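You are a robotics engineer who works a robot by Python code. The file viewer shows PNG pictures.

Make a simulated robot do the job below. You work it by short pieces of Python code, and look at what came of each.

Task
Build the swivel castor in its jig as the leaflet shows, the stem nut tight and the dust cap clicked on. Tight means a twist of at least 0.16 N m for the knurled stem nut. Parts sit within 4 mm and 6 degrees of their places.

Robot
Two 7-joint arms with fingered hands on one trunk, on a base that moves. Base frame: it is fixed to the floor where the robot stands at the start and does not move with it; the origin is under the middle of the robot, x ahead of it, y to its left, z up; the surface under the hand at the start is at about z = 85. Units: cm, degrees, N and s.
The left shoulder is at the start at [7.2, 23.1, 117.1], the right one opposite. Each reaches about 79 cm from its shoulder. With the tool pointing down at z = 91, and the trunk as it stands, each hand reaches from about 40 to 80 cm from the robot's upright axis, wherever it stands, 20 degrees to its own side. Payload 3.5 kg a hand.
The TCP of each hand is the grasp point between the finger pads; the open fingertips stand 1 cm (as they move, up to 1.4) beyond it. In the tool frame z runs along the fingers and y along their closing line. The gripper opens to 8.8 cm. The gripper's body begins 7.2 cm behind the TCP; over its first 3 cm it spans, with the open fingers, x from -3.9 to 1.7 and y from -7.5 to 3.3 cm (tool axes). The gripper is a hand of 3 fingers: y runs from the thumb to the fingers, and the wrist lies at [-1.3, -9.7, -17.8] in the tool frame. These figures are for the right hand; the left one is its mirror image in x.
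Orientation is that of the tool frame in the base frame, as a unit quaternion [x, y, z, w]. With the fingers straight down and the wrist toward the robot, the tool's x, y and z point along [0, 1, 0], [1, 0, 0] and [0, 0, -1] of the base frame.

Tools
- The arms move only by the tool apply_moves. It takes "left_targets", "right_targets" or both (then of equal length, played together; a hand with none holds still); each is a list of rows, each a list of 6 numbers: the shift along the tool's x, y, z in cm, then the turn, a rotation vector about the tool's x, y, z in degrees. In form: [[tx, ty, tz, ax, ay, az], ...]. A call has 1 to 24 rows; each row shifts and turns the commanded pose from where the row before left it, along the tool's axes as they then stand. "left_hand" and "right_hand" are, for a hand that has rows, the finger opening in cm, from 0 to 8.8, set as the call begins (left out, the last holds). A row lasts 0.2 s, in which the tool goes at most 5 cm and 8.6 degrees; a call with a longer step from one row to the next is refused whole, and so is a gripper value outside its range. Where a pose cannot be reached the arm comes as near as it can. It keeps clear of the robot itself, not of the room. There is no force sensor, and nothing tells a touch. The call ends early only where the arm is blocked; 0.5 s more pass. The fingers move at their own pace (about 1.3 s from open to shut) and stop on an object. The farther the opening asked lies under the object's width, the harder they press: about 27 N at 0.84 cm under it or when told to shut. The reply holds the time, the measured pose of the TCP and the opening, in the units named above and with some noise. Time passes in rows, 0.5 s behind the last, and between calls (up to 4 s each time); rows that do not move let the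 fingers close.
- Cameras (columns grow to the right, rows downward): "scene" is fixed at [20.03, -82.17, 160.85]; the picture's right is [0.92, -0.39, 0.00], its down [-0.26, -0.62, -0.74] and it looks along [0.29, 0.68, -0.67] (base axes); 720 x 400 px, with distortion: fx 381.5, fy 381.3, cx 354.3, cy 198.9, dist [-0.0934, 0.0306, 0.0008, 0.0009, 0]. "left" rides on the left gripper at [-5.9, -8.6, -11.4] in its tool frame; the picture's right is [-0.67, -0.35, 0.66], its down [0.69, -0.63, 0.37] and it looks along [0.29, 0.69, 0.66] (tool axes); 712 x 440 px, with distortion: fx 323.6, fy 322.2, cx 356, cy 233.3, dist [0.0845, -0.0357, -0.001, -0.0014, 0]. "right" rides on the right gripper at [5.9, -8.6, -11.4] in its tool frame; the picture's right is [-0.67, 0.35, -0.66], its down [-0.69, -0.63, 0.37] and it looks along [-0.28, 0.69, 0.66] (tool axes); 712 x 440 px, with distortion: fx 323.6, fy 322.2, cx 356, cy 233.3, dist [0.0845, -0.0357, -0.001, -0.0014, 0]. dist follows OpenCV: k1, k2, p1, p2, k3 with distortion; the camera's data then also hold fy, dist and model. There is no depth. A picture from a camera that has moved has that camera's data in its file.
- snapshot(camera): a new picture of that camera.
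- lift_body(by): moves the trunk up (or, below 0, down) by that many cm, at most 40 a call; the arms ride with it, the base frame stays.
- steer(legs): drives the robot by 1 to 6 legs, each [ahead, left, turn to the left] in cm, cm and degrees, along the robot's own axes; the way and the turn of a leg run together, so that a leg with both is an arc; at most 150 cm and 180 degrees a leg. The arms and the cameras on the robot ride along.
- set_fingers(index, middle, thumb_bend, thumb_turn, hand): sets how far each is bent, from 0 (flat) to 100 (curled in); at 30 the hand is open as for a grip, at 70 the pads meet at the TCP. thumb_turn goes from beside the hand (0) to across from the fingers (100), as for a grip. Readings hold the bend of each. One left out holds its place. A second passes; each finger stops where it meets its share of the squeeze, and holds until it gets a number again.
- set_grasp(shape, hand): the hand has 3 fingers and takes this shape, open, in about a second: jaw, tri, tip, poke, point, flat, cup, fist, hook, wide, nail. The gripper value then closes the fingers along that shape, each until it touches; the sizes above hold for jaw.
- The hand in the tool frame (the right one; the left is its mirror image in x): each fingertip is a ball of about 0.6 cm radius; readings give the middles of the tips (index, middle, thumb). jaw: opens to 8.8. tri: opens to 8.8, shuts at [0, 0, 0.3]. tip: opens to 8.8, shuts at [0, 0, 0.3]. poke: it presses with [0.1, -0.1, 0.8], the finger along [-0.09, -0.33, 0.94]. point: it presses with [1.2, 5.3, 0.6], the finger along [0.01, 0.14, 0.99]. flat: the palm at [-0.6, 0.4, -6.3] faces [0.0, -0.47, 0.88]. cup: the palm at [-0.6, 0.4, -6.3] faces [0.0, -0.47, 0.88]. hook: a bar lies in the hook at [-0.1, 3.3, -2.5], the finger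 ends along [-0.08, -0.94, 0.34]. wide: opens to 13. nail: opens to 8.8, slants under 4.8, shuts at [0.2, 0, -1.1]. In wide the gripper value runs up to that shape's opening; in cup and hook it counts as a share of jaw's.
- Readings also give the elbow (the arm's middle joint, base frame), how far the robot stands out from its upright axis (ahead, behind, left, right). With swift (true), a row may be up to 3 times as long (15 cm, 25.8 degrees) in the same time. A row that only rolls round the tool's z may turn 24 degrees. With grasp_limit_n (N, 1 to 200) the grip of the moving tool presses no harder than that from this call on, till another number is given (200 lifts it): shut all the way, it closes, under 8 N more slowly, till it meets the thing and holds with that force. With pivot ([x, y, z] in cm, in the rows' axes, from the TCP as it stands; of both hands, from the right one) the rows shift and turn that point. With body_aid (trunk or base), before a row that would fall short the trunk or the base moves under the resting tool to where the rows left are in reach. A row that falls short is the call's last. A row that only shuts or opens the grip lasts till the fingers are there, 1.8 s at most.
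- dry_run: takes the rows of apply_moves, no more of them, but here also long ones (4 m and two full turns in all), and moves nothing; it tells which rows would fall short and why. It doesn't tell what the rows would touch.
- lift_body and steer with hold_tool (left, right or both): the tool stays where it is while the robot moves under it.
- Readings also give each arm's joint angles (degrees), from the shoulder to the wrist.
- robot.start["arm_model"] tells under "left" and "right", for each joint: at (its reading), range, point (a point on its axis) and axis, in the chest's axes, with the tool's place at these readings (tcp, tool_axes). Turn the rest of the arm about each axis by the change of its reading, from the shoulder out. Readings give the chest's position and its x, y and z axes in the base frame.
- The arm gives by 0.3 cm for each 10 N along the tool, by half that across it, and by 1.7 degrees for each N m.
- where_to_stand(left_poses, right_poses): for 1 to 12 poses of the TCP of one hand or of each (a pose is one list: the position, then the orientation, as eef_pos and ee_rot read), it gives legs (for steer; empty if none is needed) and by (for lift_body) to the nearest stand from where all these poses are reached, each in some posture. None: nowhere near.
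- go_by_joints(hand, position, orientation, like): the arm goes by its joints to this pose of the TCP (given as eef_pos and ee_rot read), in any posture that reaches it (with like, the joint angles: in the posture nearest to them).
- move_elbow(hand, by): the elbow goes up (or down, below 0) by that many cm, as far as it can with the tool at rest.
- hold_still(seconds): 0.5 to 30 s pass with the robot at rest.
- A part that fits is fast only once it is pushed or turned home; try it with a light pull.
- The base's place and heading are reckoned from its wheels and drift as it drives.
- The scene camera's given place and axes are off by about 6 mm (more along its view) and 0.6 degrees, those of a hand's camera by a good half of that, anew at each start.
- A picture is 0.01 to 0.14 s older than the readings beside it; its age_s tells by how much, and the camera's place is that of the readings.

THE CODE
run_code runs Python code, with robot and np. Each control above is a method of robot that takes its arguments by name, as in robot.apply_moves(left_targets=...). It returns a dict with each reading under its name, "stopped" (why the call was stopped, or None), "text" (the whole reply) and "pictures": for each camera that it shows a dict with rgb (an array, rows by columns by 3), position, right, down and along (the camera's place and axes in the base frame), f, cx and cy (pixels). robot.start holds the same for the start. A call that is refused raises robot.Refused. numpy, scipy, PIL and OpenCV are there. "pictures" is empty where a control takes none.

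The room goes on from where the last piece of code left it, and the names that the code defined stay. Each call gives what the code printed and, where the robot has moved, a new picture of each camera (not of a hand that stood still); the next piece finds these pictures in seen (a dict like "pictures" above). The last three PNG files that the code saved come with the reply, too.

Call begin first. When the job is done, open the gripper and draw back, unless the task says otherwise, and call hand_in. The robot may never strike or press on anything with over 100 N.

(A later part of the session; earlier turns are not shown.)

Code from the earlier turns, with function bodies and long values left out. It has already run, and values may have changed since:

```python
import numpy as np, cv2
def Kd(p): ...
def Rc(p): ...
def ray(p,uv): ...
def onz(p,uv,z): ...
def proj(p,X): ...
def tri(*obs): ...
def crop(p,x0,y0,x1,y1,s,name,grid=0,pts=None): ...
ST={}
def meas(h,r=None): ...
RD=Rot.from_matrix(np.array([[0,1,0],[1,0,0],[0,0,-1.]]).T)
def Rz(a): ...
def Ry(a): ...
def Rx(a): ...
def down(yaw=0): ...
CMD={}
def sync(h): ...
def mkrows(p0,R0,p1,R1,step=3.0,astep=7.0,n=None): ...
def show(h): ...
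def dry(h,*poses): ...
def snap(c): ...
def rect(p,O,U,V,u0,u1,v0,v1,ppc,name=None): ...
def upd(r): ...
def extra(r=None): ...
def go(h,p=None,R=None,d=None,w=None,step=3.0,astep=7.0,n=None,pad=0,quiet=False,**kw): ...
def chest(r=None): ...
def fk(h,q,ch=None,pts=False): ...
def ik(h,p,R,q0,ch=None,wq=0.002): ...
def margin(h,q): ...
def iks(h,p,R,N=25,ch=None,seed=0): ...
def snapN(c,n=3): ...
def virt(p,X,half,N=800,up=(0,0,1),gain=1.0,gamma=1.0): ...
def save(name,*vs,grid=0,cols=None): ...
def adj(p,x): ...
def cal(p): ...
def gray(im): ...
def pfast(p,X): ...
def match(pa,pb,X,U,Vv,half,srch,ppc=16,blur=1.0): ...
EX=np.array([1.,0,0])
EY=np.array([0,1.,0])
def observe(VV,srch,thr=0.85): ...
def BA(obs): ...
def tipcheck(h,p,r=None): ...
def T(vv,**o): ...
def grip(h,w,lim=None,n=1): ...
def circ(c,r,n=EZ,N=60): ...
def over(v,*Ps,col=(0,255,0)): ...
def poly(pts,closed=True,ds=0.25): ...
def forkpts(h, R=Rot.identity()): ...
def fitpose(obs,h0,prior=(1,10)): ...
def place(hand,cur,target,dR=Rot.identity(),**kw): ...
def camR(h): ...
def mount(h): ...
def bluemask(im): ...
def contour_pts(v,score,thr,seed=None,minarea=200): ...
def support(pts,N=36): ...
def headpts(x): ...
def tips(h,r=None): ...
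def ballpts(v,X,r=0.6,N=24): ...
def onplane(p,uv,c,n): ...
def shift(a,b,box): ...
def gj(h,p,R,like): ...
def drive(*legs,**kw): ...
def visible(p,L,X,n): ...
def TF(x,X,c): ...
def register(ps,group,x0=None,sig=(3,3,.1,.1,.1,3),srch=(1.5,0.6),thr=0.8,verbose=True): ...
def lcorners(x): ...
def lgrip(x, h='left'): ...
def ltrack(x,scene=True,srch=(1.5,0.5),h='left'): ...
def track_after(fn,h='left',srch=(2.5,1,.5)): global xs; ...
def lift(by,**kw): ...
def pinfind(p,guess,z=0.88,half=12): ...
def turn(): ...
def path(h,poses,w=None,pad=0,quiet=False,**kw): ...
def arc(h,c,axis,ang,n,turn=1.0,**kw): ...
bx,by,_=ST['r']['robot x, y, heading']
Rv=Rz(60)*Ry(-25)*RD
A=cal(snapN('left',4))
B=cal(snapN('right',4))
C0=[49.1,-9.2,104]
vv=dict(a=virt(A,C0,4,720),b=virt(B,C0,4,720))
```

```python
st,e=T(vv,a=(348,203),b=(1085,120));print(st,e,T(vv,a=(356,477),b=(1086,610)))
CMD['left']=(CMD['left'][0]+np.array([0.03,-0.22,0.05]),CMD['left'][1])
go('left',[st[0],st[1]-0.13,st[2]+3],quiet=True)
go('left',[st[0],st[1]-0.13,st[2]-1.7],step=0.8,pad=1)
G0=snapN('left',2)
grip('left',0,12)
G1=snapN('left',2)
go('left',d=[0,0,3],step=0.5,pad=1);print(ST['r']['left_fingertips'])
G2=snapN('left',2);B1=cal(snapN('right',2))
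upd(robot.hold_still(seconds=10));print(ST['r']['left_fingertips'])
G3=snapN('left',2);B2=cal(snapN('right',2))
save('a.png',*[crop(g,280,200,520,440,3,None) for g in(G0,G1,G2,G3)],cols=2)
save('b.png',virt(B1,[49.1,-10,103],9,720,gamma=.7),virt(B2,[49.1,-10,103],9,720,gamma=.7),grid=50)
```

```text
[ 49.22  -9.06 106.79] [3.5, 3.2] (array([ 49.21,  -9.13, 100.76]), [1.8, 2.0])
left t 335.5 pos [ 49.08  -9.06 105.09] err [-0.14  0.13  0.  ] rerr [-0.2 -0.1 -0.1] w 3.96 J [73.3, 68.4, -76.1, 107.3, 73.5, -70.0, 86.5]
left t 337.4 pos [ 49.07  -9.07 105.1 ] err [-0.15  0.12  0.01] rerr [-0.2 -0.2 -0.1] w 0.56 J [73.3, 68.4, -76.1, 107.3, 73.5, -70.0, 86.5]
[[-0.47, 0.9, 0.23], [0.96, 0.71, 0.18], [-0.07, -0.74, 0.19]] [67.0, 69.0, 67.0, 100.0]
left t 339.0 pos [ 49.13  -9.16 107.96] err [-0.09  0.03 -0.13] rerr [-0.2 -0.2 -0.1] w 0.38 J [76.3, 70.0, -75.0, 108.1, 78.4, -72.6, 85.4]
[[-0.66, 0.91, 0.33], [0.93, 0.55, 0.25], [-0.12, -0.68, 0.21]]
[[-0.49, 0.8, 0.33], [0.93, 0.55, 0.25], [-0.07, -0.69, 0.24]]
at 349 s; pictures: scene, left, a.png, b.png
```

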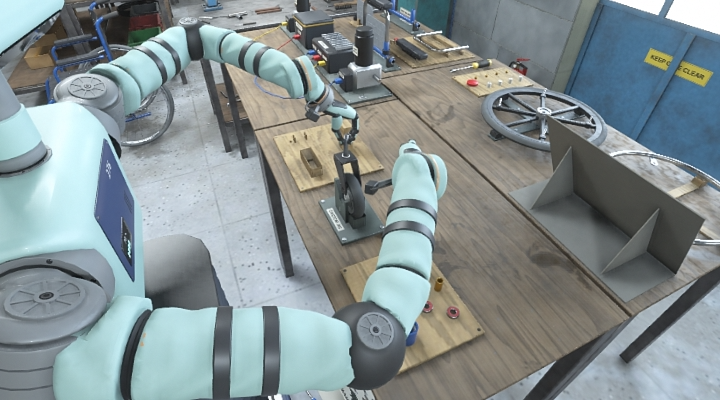

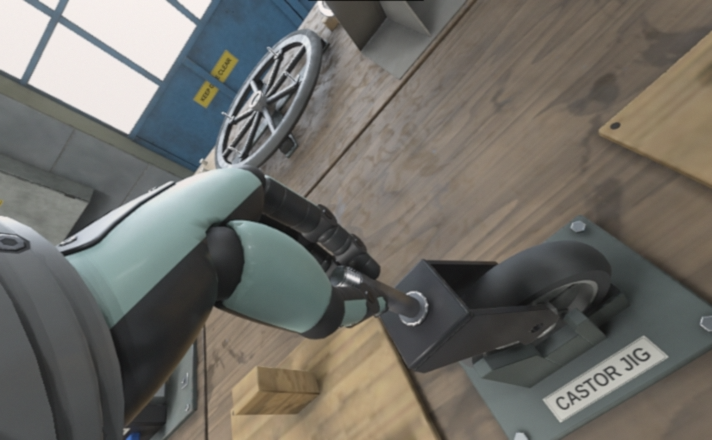

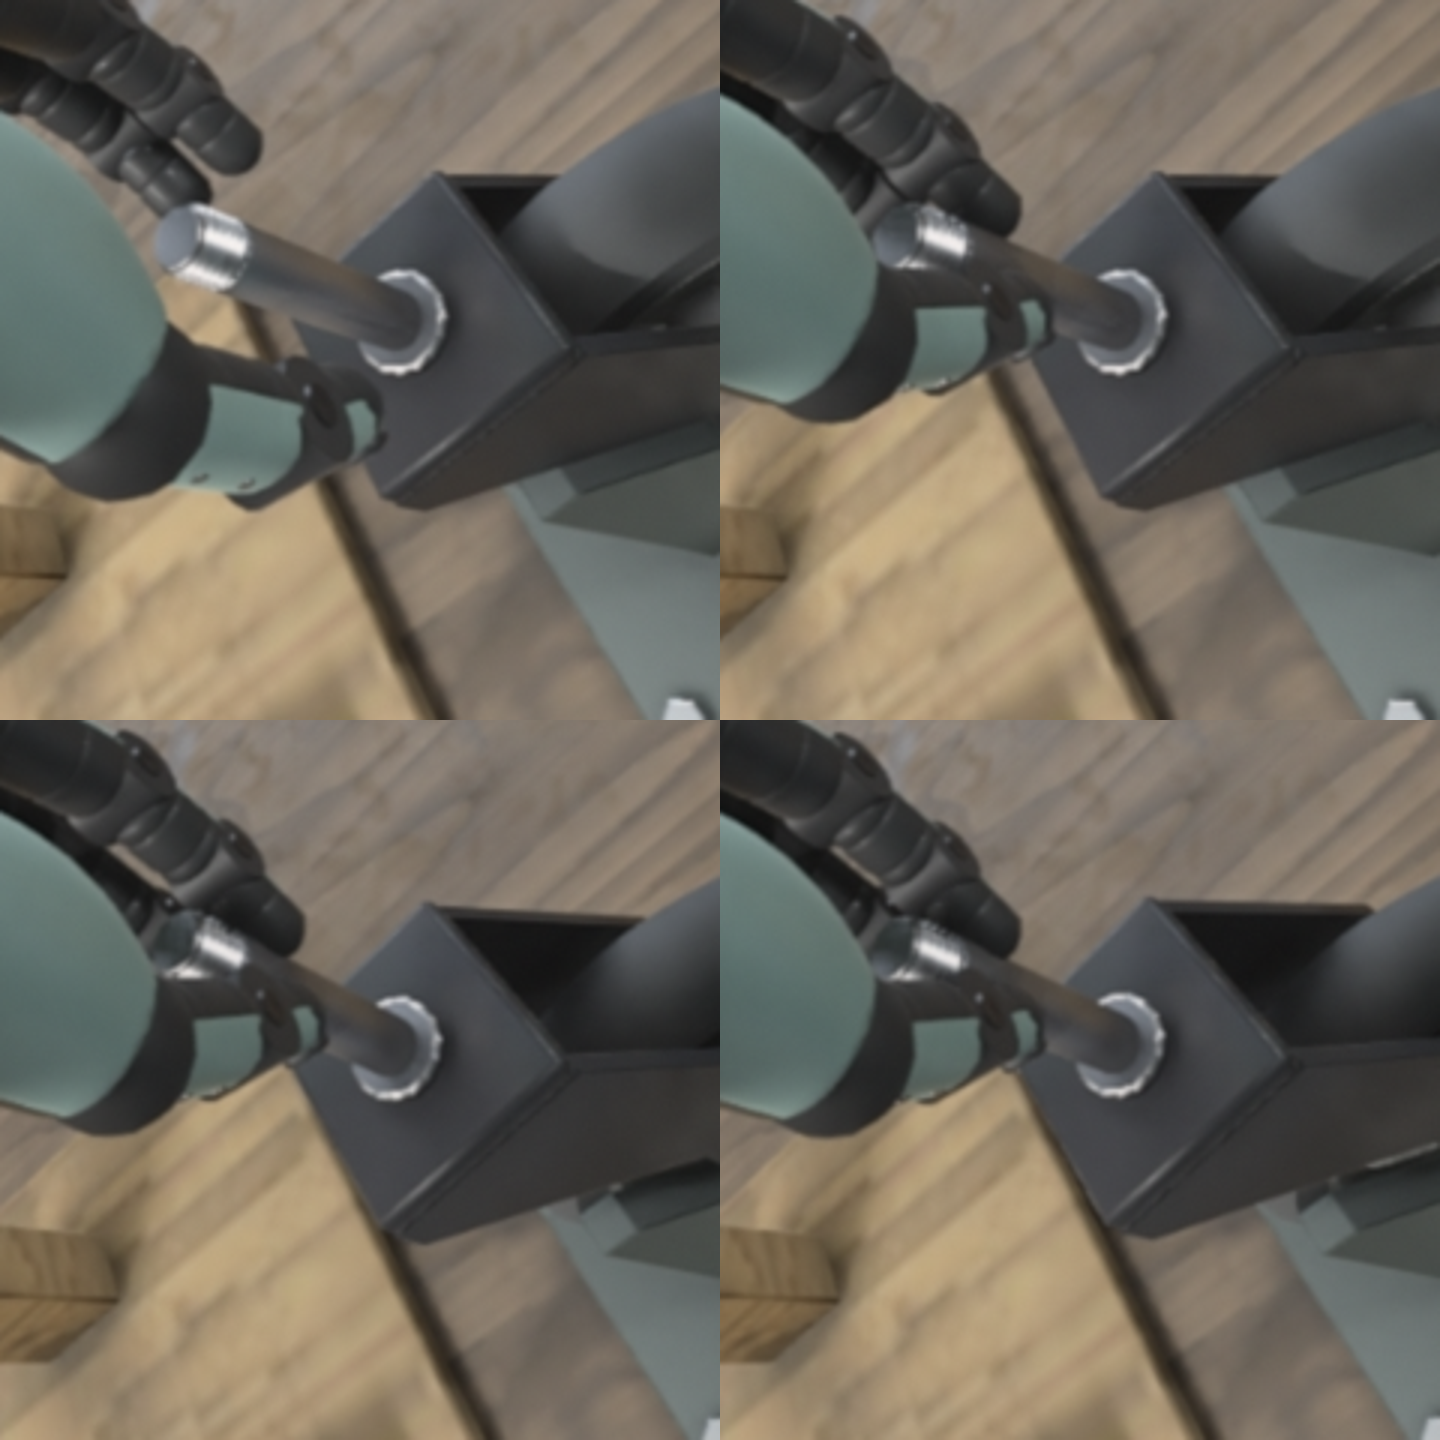

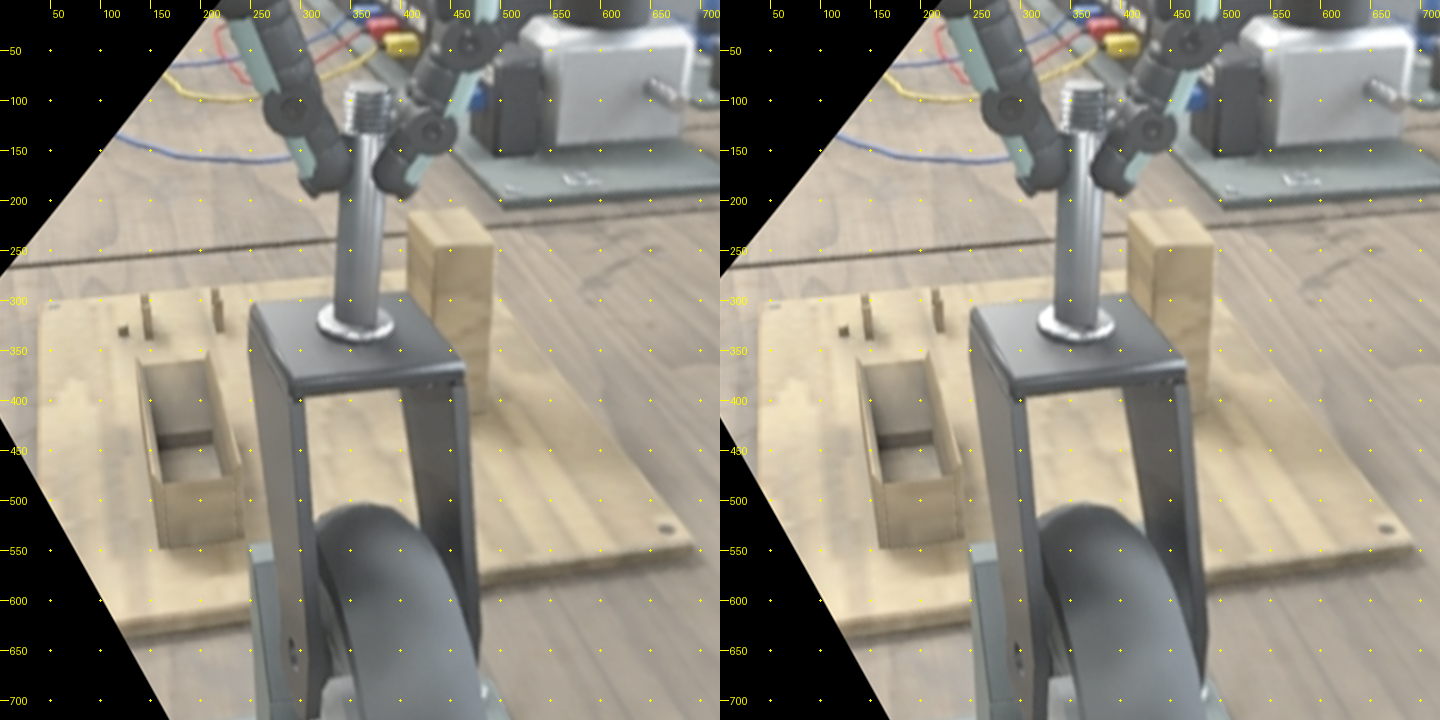

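```python
grip('left',0.42,14,n=3)
go('left',d=[0,0,7],step=0.7,pad=1);print(ST['r']['left_fingertips'])
go('left',[66,-6,108],step=1.0,pad=1);print(ST['r']['left_fingertips'])
go('left',[66,-6,100.5],step=1.0,pad=1)
G4=snapN('left',2)
for d in([3,0,0],[-3,3,0],[-3,-3,0],[3,-3,0],[0,3,0]): go('left',d=d,step=1.5,quiet=True)
upd(robot.hold_still(seconds=10));print(ST['r']['left_fingertips'],ST['r']['left_gripper_width'])
G5=snapN('left',2)
save('a.png',*[crop(g,280,180,620,440,2.1,None) for g in(G3,G4,G5)],cols=2)
```

```text
left t 350.0 pos [ 49.15  -9.03 108.28] err [-0.07  0.16  0.19] rerr [-0.2 -0.2 -0.1] w 0.48 J [76.3, 70.0, -75.0, 108.1, 78.5, -72.6, 85.4]
[[-0.49, 0.8, 0.33], [1.01, 0.71, 0.31], [-0.02, -0.71, 0.28]] [69.0, 69.0, 68.0, 100.0]
left t 352.5 pos [ 49.03  -9.13 115.18] err [-0.19  0.06  0.09] rerr [-0.2 -0.2 -0.1] w 0.35 J [83.9, 72.5, -73.3, 107.7, 89.7, -78.3, 82.7]
[[-0.49, 0.8, 0.33], [1.02, 0.71, 0.46], [0.06, -0.83, 0.31]]
left t 357.3 pos [ 65.82  -5.9  108.22] err [-0.18  0.1   0.22] rerr [-0.2 -0.2 -0.1] w 0.35 J [79.7, 43.6, -69.3, 48.1, 90.0, -62.5, 42.1]
[[-0.49, 0.8, 0.33], [1.02, 0.71, 0.46], [0.06, -0.83, 0.31]]
left t 359.4 pos [ 65.78  -5.92 100.66] err [-0.22  0.08  0.16] rerr [-0.2 -0.2 -0.1] w 0.35 J [73.7, 38.3, -69.4, 41.8, 85.1, -53.6, 38.0]
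!! left hand out of reach, approached as far as the arm can row 2 (row 2: the arm is stretched; short by 1.0 cm and 0.0 degrees)
>> left hand out of reach, approached as far as the arm can: row 2 (row 2: the arm is stretched; short by 1.0 cm and 0.0 degrees)
left t 360.2 pos [ 68.08  -6.01 100.55] err [-0.92 -0.01  0.05] rerr [-0.2 -0.1 -0.1] w 0.35 J [78.9, 25.7, -69.5, 14.0, 97.8, -50.8, 17.0]
Traceback (most recent call last):
  File "code70", line 7, in <module>
    for d in([3,0,0],[-3,3,0],[-3,-3,0],[3,-3,0],[0,3,0]): go('left',d=d,step=1.5,quiet=True)
                                                           ~~^^^^^^^^^^^^^^^^^^^^^^^^^^^^^^^^
RuntimeError: move fell short
at 360 s; pictures: scene, left
```

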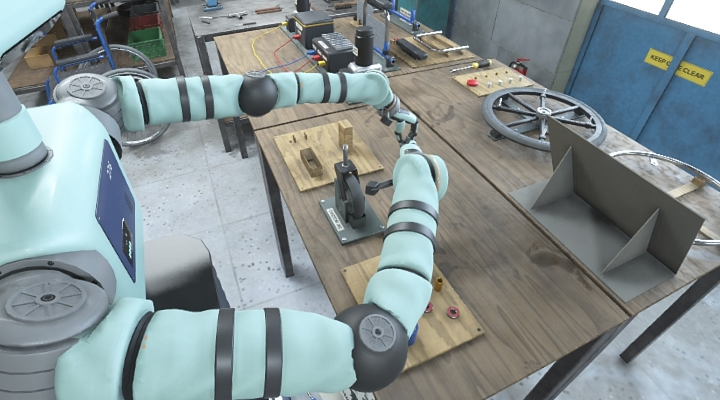

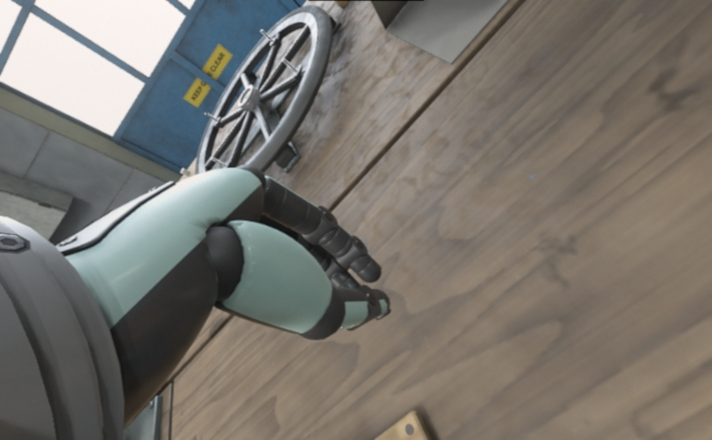

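```python
go('left',[62,-5,112],quiet=True,w=4)
go('left',[48,-5,110],down(0),pad=1)
A2=cal(snapN('left',4));B2=cal(snapN('right',4))
vv=dict(a=virt(A2,C0,4,720),b=virt(B2,C0,4,720));save('a.png',*vv.values(),grid=50)
save('b.png',virt(B,[49.1,-11,97],11,720,gamma=.7),virt(B2,[49.1,-11,97],11,720,gamma=.7),grid=50)
```

```text
left t 363.5 pos [ 47.69  -4.89 109.87] err [-0.31  0.11 -0.13] rerr [0. 0. 0.] w 3.87 J [76.5, 78.2, -74.6, 110.8, 82.1, -69.5, 79.2]
at 363 s; pictures: scene, left, a.png, b.png
```

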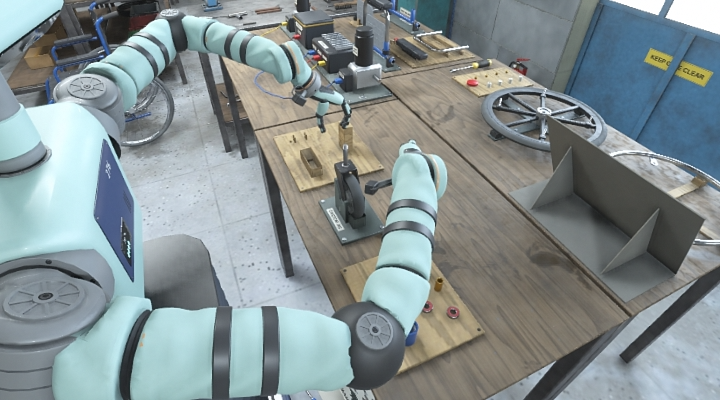

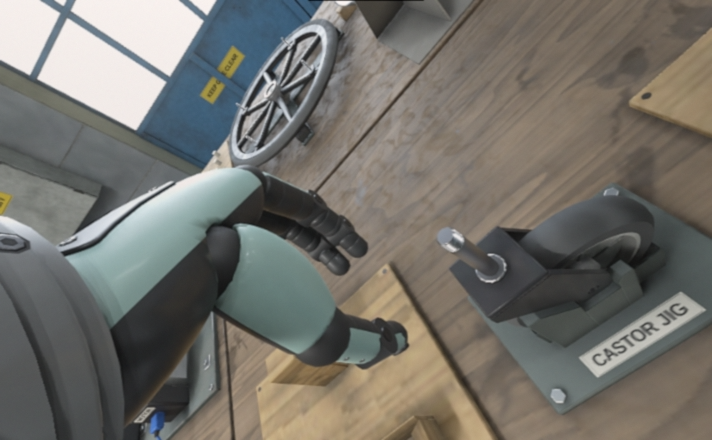

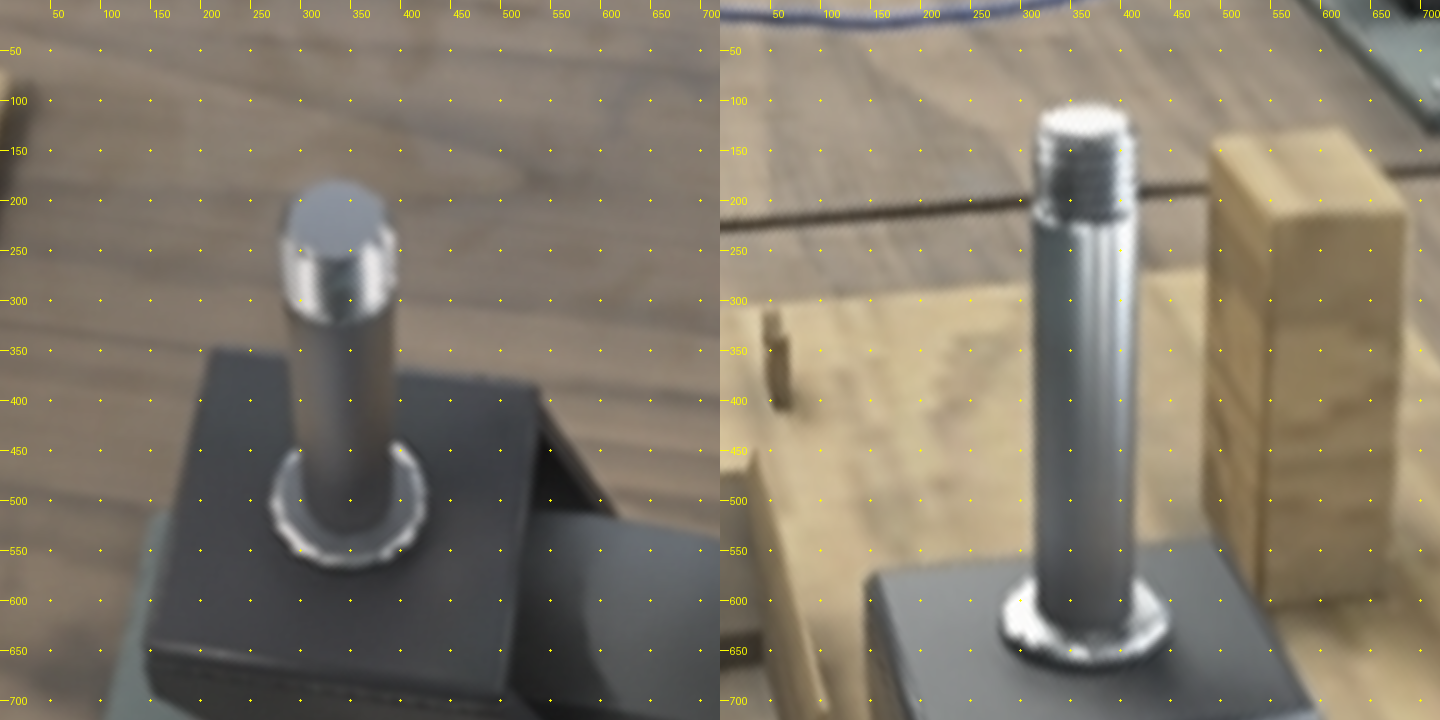

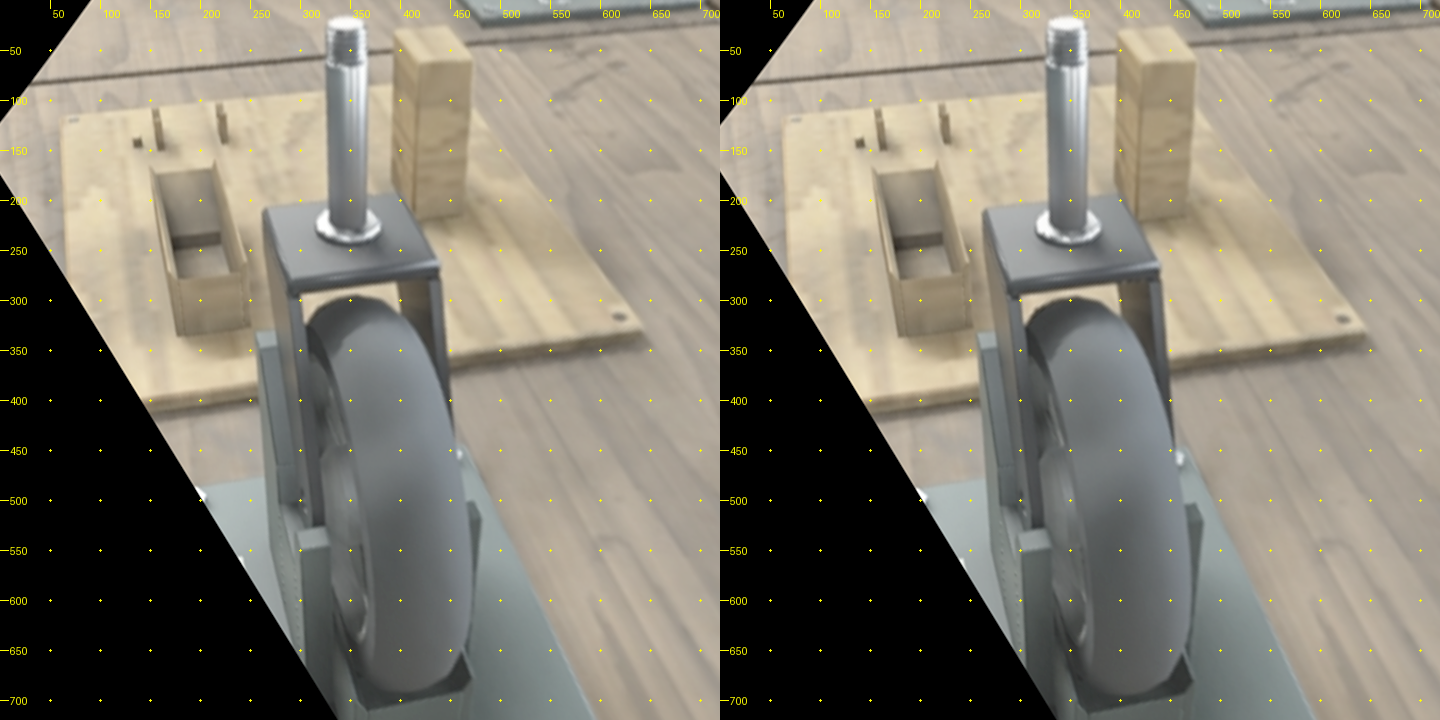

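```python
st2,e=T(vv,a=(337,218),b=(1086,120));print(st2,e)
CMD['left']=(CMD['left'][0]+np.array([-0.25,0.1,-0.05]),CMD['left'][1])
go('left',[st2[0],st2[1]-0.17,st2[2]+3],quiet=True)
go('left',[st2[0],st2[1]-0.17,st2[2]-1.8],step=0.8,pad=1)
grip('left',0,10)
G1=snapN('left',2)
def held(h='left'):
    print('   tips',ST['r'][h+'_fingertips'],'w',ST['r'][h+'_gripper_width'])
go('left',d=[0,0,3],step=0.5,pad=1);held()
go('left',d=[0,0,7],step=0.7,pad=1);held()
G2=snapN('left',2)
save('a.png',*[crop(g,280,180,620,440,2.1,None) for g in(G1,G2)],cols=2)
```

```text
[ 49.16  -8.97 106.7 ] [6.6, 6.1]
left t 366.4 pos [ 49.08  -9.16 105.02] err [-0.08 -0.02  0.12] rerr [0. 0. 0.] w 3.87 J [74.0, 68.2, -77.7, 106.9, 73.1, -69.3, 86.7]
left t 368.4 pos [ 49.13  -9.25 104.91] err [-0.03 -0.11  0.01] rerr [0. 0. 0.] w 0.33 J [74.0, 68.1, -77.7, 106.9, 73.0, -69.4, 86.9]
[[-0.53, 0.83, 0.33], [0.88, 0.48, 0.32], [-0.01, -0.9, 0.21]] [69.0, 70.0, 67.0, 100.0]
left t 370.1 pos [ 49.17  -9.16 107.98] err [ 0.01 -0.02  0.08] rerr [0. 0. 0.] w 0.33 J [77.0, 69.8, -76.5, 107.8, 78.0, -71.9, 85.7]
   tips [[-0.53, 0.83, 0.33], [0.92, 0.5, 0.32], [-0.01, -0.9, 0.21]] w 0.33
left t 372.6 pos [ 49.3   -9.02 115.03] err [0.14 0.12 0.13] rerr [ 0.   0.  -0.1] w 0.3 J [84.4, 72.4, -73.9, 107.6, 89.8, -78.4, 82.8]
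   tips [[-0.53, 0.83, 0.33], [0.92, 0.5, 0.32], [-0.01, -0.9, 0.21]] w 0.3
at 373 s; pictures: scene, left, a.png
```

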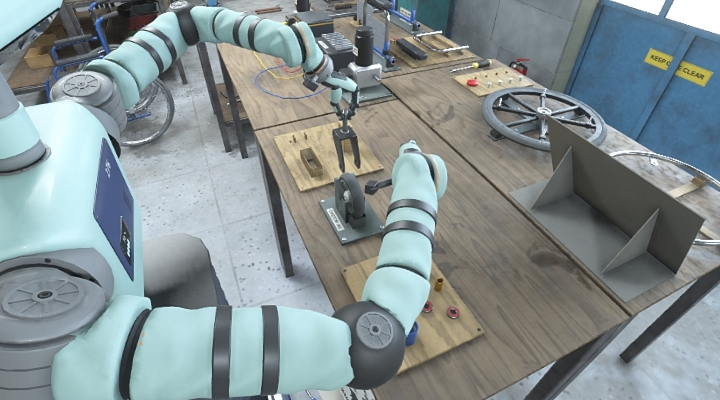

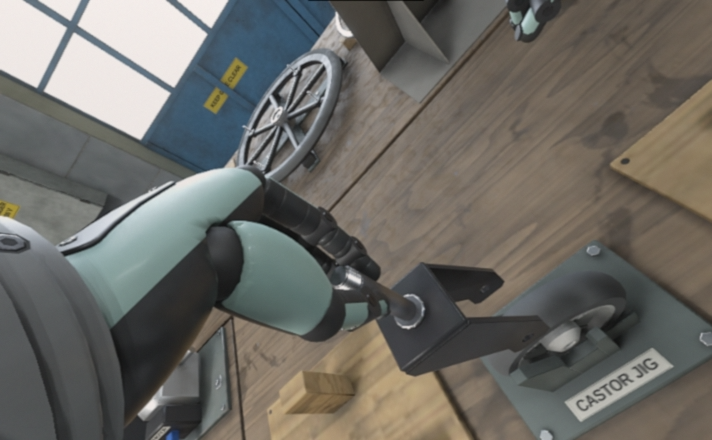

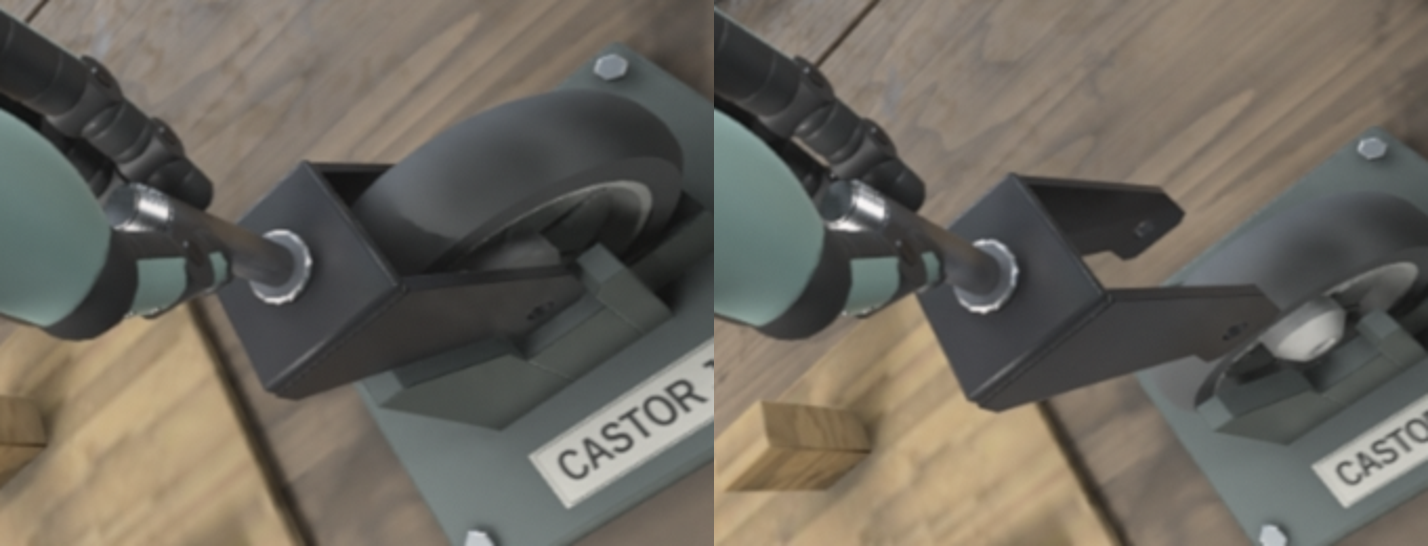

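```python
go('left',[61.5,-7,114],step=1.0,pad=1);held()
go('left',[61.5,-7,100],step=1.2,pad=1);held()
G4=snapN('left',2)
for k in range(2):
    for d in([2,0,0],[-2,3,0],[0,-6,0],[0,3,4],[0,0,-4]): go('left',d=d,step=2.0,quiet=True)
    held()
upd(robot.hold_still(seconds=20));held()
G5=snapN('left',2)
save('a.png',*[crop(g,280,180,620,440,2.1,None) for g in(G4,G5)],cols=2)
```

```text
left t 375.9 pos [ 61.45  -7.11 113.95] err [-0.05 -0.11 -0.05] rerr [ 0.   0.  -0.1] w 0.13 J [83.8, 54.8, -71.1, 69.3, 92.1, -71.6, 57.0]
   tips [[-0.6, 0.84, 0.33], [0.96, 0.5, 0.39], [-0.13, -0.79, 0.29]] w 0.13
left t 378.7 pos [61.62 -7.2  99.91] err [ 0.12 -0.2  -0.09] rerr [0. 0. 0.] w 0.2 J [72.6, 49.0, -75.2, 65.4, 78.2, -55.7, 57.2]
   tips [[-0.46, 0.77, 0.32], [0.99, 0.46, 0.27], [-0.17, -0.83, 0.2]] w 0.2
   tips [[-0.49, 0.72, 0.31], [1.0, 0.46, 0.26], [0.0, -0.89, 0.23]] w 0.3
   tips [[-0.49, 0.72, 0.31], [1.11, 0.47, 0.43], [0.0, -0.89, 0.23]] w 0.26
   tips [[-0.56, 0.64, 0.32], [1.04, 0.42, 0.36], [0.05, -0.9, 0.3]] w 0.19
at 409 s; pictures: scene, left, a.png
```

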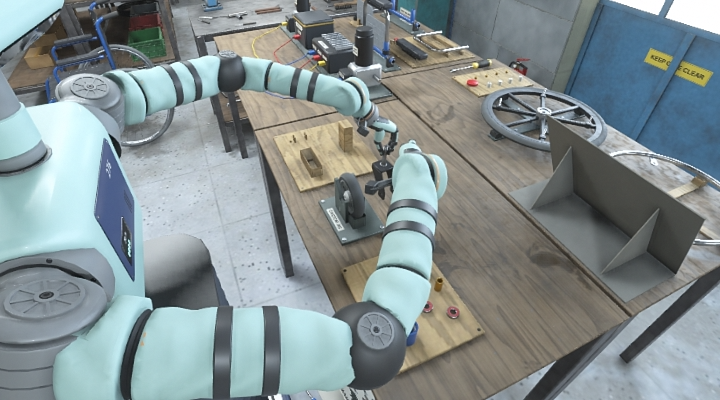

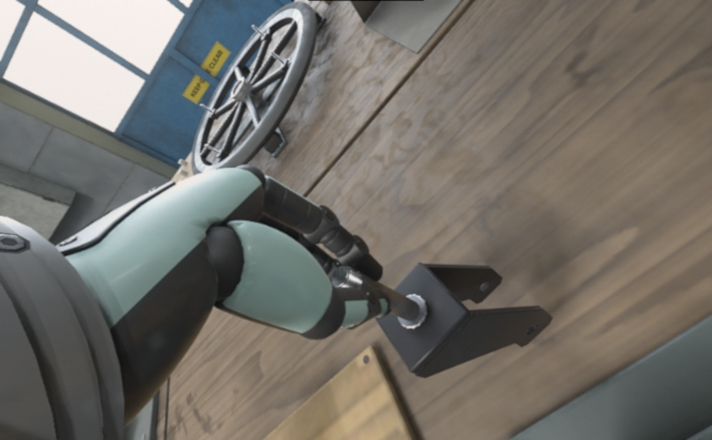

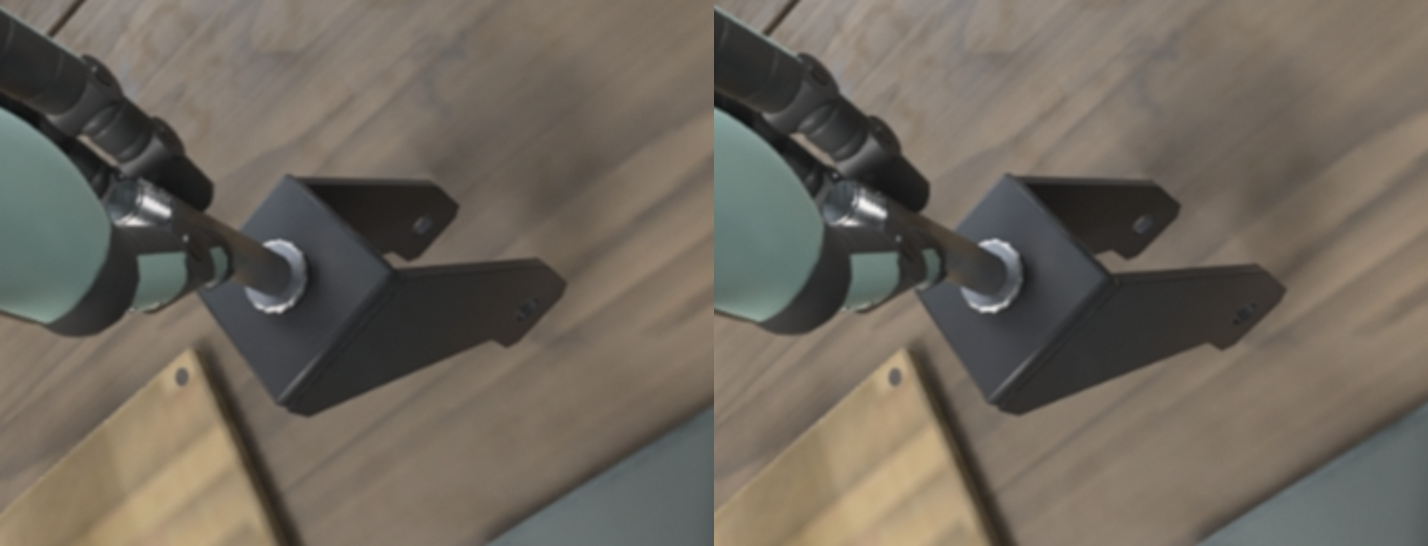

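```python
go('left',[61.5,-5,115],step=1.5,quiet=True)
go('right',[46,-55,112],down(15),quiet=True)
drive([-42,0,0]);held()
bx,by,_=ST['r']['robot x, y, heading']
gj('right',[bx+25,by-38,80],Ry(15)*down(10),[10,50,-55,90,50,-50,50])
go('left',[bx+45,by+32,100],down(0),step=2,quiet=True)
go('left',[bx+36,by+34,68],down(0),step=2);held()
lift(-34.3);held()
print(meas('left'))
```

```text
base [-46.01, -32.33, 0.0]
   tips [[-0.54, 0.77, 0.37], [0.85, 0.5, 0.38], [-0.02, -0.77, 0.31]] w 0.03
like [ -4.  77. -44. 114.  45. -39.  53.] 0.0
right t 419.6 pos [-21.16 -70.42  79.96] err [-0.15 -0.09 -0.04] rerr [-0.3  0.1  0. ] w 8.78 J [-5.4, 77.2, -43.1, 114.3, 44.2, -39.5, 53.6]
left t 427.9 pos [-9.91  1.82 67.94] err [ 0.1   0.15 -0.06] rerr [ 0.1 -0.1  0. ] w 0.16 J [19.1, 53.6, -71.6, 79.6, -5.4, -31.3, 104.3]
   tips [[-0.54, 0.7, 0.28], [0.96, 0.42, 0.28], [0.01, -0.83, 0.36]] w 0.16
chest [-33.13, -32.65, 88.46] [-0.1, 45.3]
   tips [[-0.54, 0.7, 0.28], [0.95, 0.58, 0.26], [0.01, -0.83, 0.36]] w 0.18
(array([-9.84,  1.63, 33.92]), Rotation.from_matrix(array([[ 0.003,  1.   , -0.001],
                            [ 1.   , -0.003, -0.001],
                            [-0.001, -0.001, -1.   ]])))
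at 433 s; pictures: scene, right, left
```

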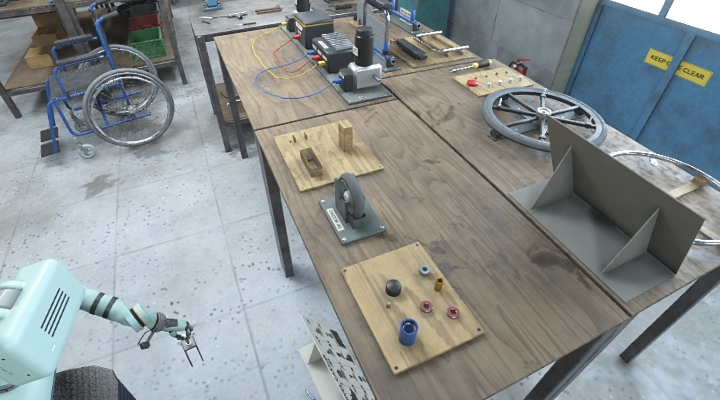

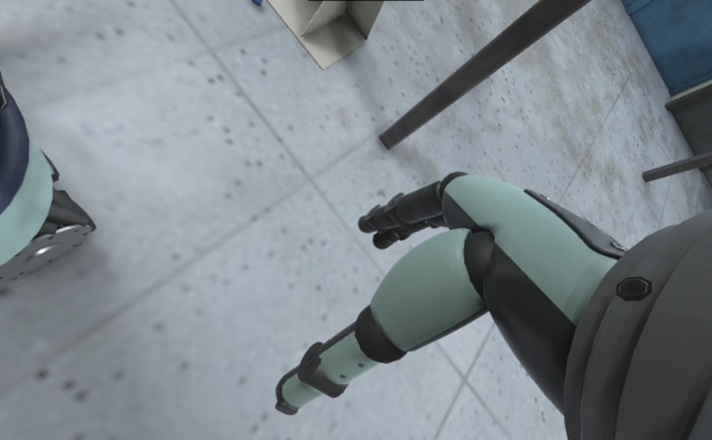

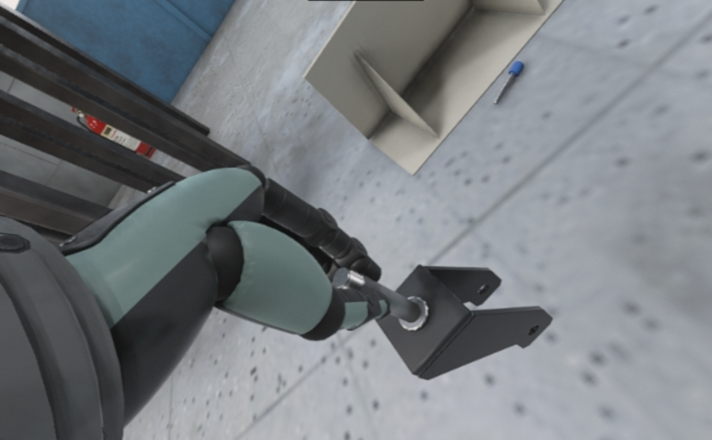

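```python
for rx in(26,30,34,38,42):
    row=[]
    for ry in(26,30,34,38):
        p0,R0=CMD['left'];rows=mkrows(p0,R0,np.array([bx+rx,by+ry,25]),R0,n=1)+[[0,0,12.0,0,0,0]]
        t=robot.dry_run(left_targets=rows)['text'].split('\n')[0]
        row.append('ok' if 'every row' in t else t[:110])
    print(rx,row)
```

```text
26 ["left hand would fall short: row 2 (row 2: the arm would meet the robot's body; short by 1.0 cm and 0.0 degrees", 'ok', 'ok', 'ok']
30 ["left hand would fall short: row 2 (row 2: the arm would meet the robot's body; short by 1.0 cm and 0.0 degrees", 'ok', 'ok', 'ok']
34 ['ok', 'ok', 'ok', 'ok']
38 ['ok', 'ok', 'ok', 'ok']
42 ['ok', 'ok', 'ok', 'left hand would fall short: row 2 (row 2: the arm is stretched; short by 0.9 cm and 0.0 degrees; no clear post']
at 433 s; pictures: scene
```

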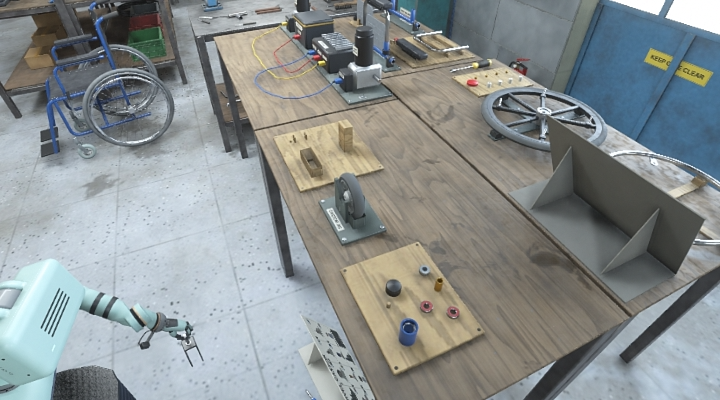

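```python
go('left',[bx+28,by+32,22],down(0),step=1.5);held()
drive([0,-21,0],[38.5,0,0]);held()
bx,by,_=ST['r']['robot x, y, heading']
Rv2=Rz(65)*Ry(5)*RD
dry('right',([24,-72,36],Rz(40)*Ry(10)*RD),([26,-50,24],Rv2),([26,-47,19],Rv2))
```

```text
left t 435.8 pos [-18.02  -0.28  21.65] err [-0.01  0.05 -0.35] rerr [-0.1  0.2  0.5] w 0.19 J [-6.2, 22.8, -11.4, 82.0, -24.6, -8.5, 53.3]
   tips [[-0.54, 0.7, 0.28], [1.03, 0.37, 0.45], [-0.18, -0.92, 0.36]] w 0.19
base [-6.91, -53.62, 0.2]
   tips [[-0.6, 0.7, 0.35], [0.95, 0.57, 0.39], [0.0, -0.83, 0.28]] w 0.19
every row is in reach
right fingertips at the last pose, as now bent (base frame): [[27.7, -42.5, 18.5], [29.0, -43.0, 18.4], [24.0, -51.6, 19.4]]
at 440 s; pictures: scene, right, left
```

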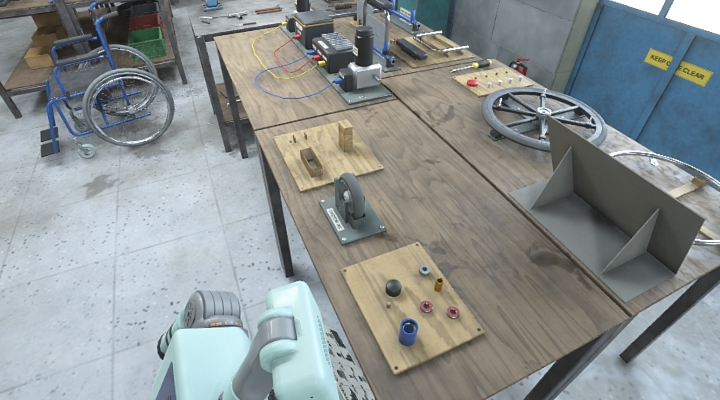

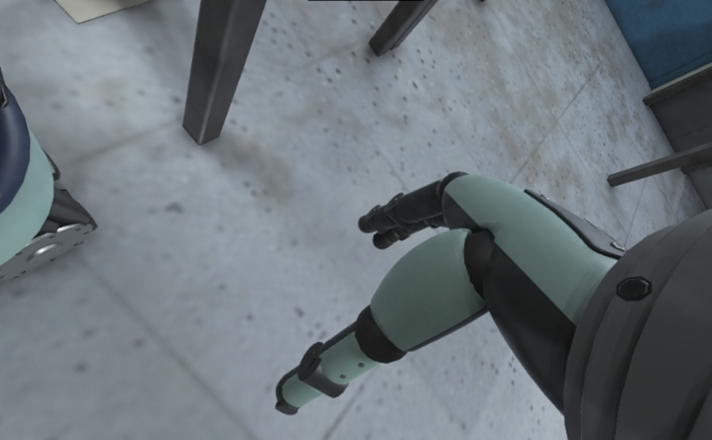

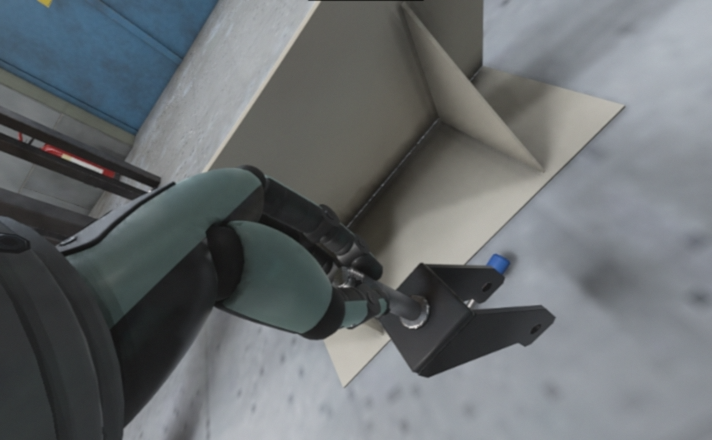

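```python
path('right',[],pad=1,quiet=True)
go('right',[23,-72,36],Rz(40)*Ry(10)*RD,quiet=True)
go('right',[25,-51,24],Rv2,quiet=True)
go('right',[26,-47,19],Rv2,pad=1)
go('left',[21.5,-22,16],down(0),step=1.0,pad=1);held()
def floorviews(c=(27,-24,2.5),half=7,name='a.png'):
    global A,B,vv
    A=cal(snapN('left',3));B=cal(snapN('right',3))
    vv=dict(a=virt(A,c,half,720,gamma=.75),b=virt(B,c,half,720,gamma=.75));save(name,*vv.values(),grid=50)
floorviews((25,-24,3),8)
```

```text
right t 446.3 pos [ 25.99 -46.96  19.1 ] err [-0.01  0.04  0.1 ] rerr [-0.   0.2  0. ] w 8.78 J [40.6, 5.3, -64.7, 53.9, 11.6, -27.1, 16.2]
left t 448.3 pos [ 21.25 -22.02  16.07] err [-0.25 -0.02  0.07] rerr [-0.2  0.3  0. ] w 0.3 J [2.7, 13.2, -3.2, 62.7, -33.3, 4.1, 44.9]
   tips [[-0.6, 0.7, 0.35], [0.87, 0.52, 0.27], [-0.13, -0.74, 0.26]] w 0.3
at 448 s; pictures: scene, right, left, a.png
```

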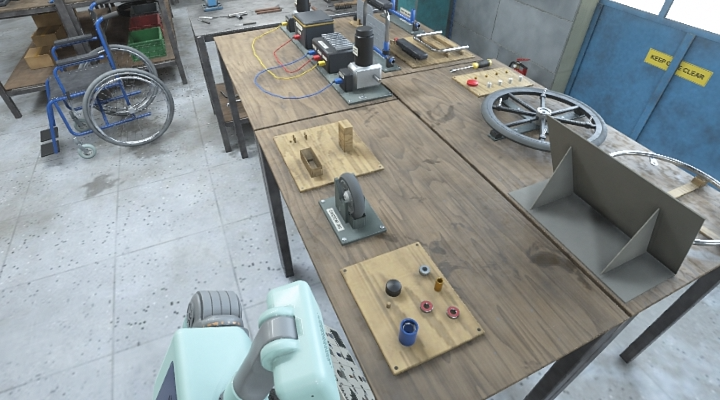

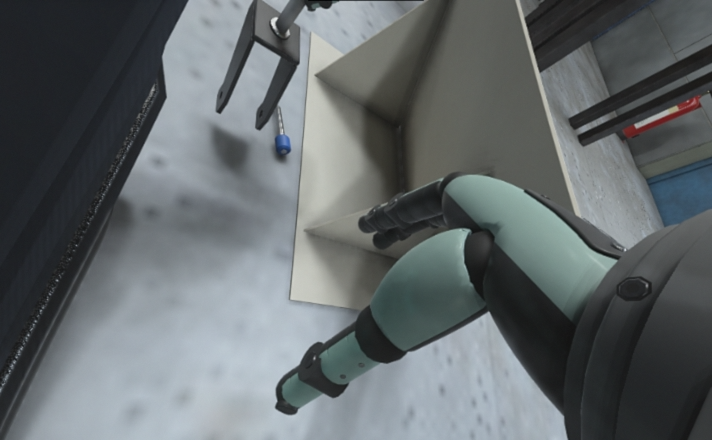

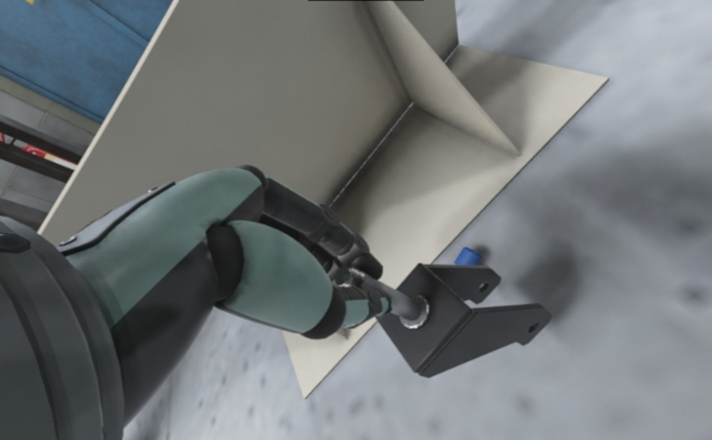

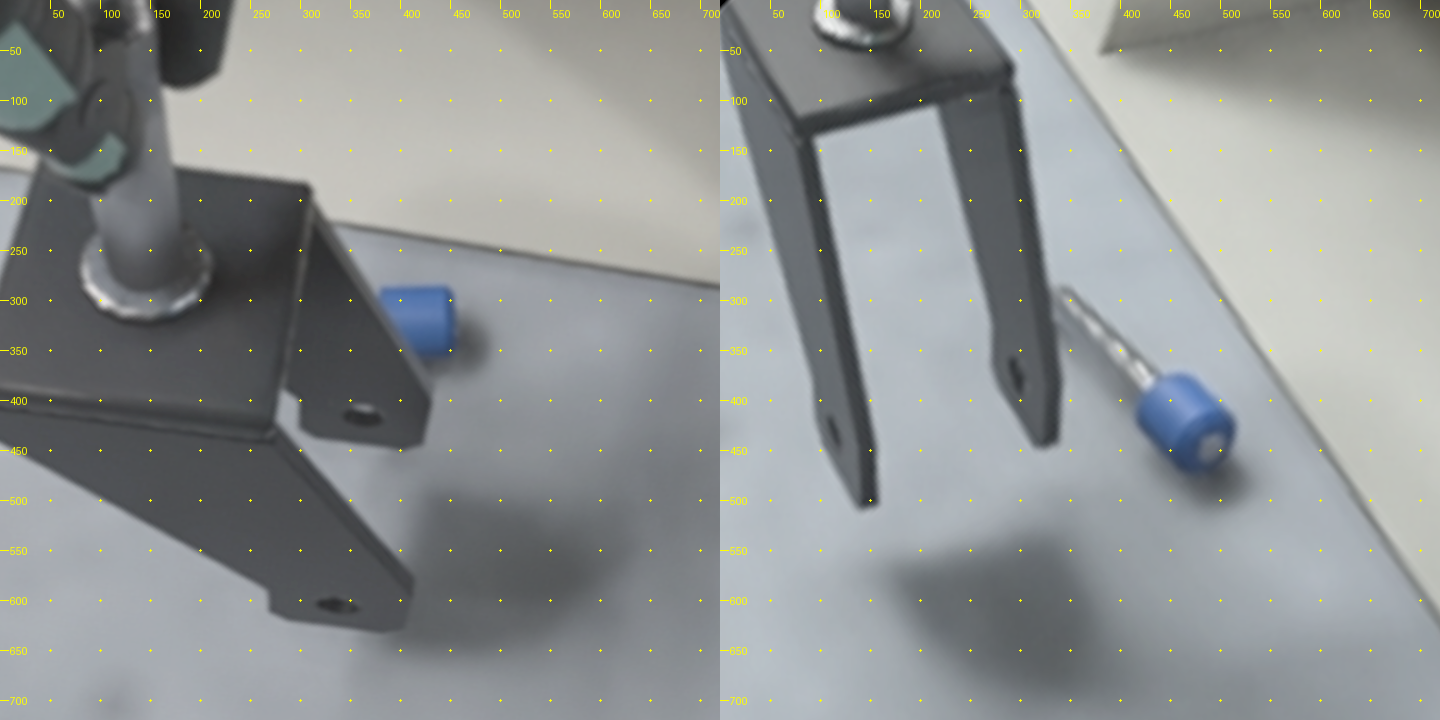

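```python
va,vb=vv['a'],vv['b']
obs=[(va,[1.85,0,0],(362,415)),(va,[-2.15,0,0],(332,605)),(va,[0,3.52,7.6],(147,265)),(va,[-2.15,1.3,7.2],(274,425)),(va,[2.15,1.3,7.2],(311,185)),
     (vb,[1.85,0,0],(296,373)),(vb,[-2.15,0,0],(113,432)),(vb,[0,3.52,7.6],(142,6)),(vb,[-2.15,1.3,7.2],(82,118)),(vb,[2.15,1.3,7.2],(293,65))]
h,Rf=fitpose(obs,np.array([21.3,-24.5,4]),(3,20));print(h,Rf.as_rotvec(degrees=True))
TCP0=meas('left')[0]
for m in([2.15,-1.35,-1.35],[2.15,1.3,-1.35],[-2.15,-1.35,-1.35],[-2.15,1.3,-1.35]): print(m,h+Rf.apply(m),h+Rf.apply(m)-TCP0)
print('head',T(vv,a=(414,321),b=(1186,424)),'tip',onz(vb,(341,293),0.35),'btn',onz(vb,(492,446),0.95))
print('edge',onz(va,(340,221),.3),onz(va,(715,285),.3),onz(vb,(310,0),.3),onz(vb,(715,610),.3))
save('a.png',over(va,forkpts(h,Rf)),over(vb,forkpts(h,Rf)))
```

```text
res [-0.8  4.7  5.3 -4.6  0.9 -0.2 -2.2 -3.4  1.1  3.7 -4.5 -2.2  4.1 -6.3  1.2  2.4 -2.9  1.5 -1.4  1.2]
[ 21.486 -24.881   3.751] [ 3.065  2.862 10.318]
[2.15, -1.35, -1.35] [ 23.765 -25.754   2.23 ] [  2.515  -3.734 -13.84 ]
[2.15, 1.3, -1.35] [ 23.294 -23.151   2.383] [  2.044  -1.131 -13.687]
[-2.15, -1.35, -1.35] [ 19.54  -26.53    2.423] [ -1.71   -4.51  -13.647]
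[-2.15, 1.3, -1.35] [ 19.069 -23.926   2.576] [ -2.181  -1.906 -13.494]
head (array([ 27.41, -24.64,   0.93]), [2.7, 2.8]) tip [ 25.928 -19.04    0.35 ] btn [ 27.686 -25.52    0.95 ]
edge [ 30.165 -21.863   0.3  ] [ 31.102 -31.586   0.3  ] [28.539 -6.217  0.3  ] [ 30.955 -30.768   0.3  ]
at 448 s; pictures: a.png
```

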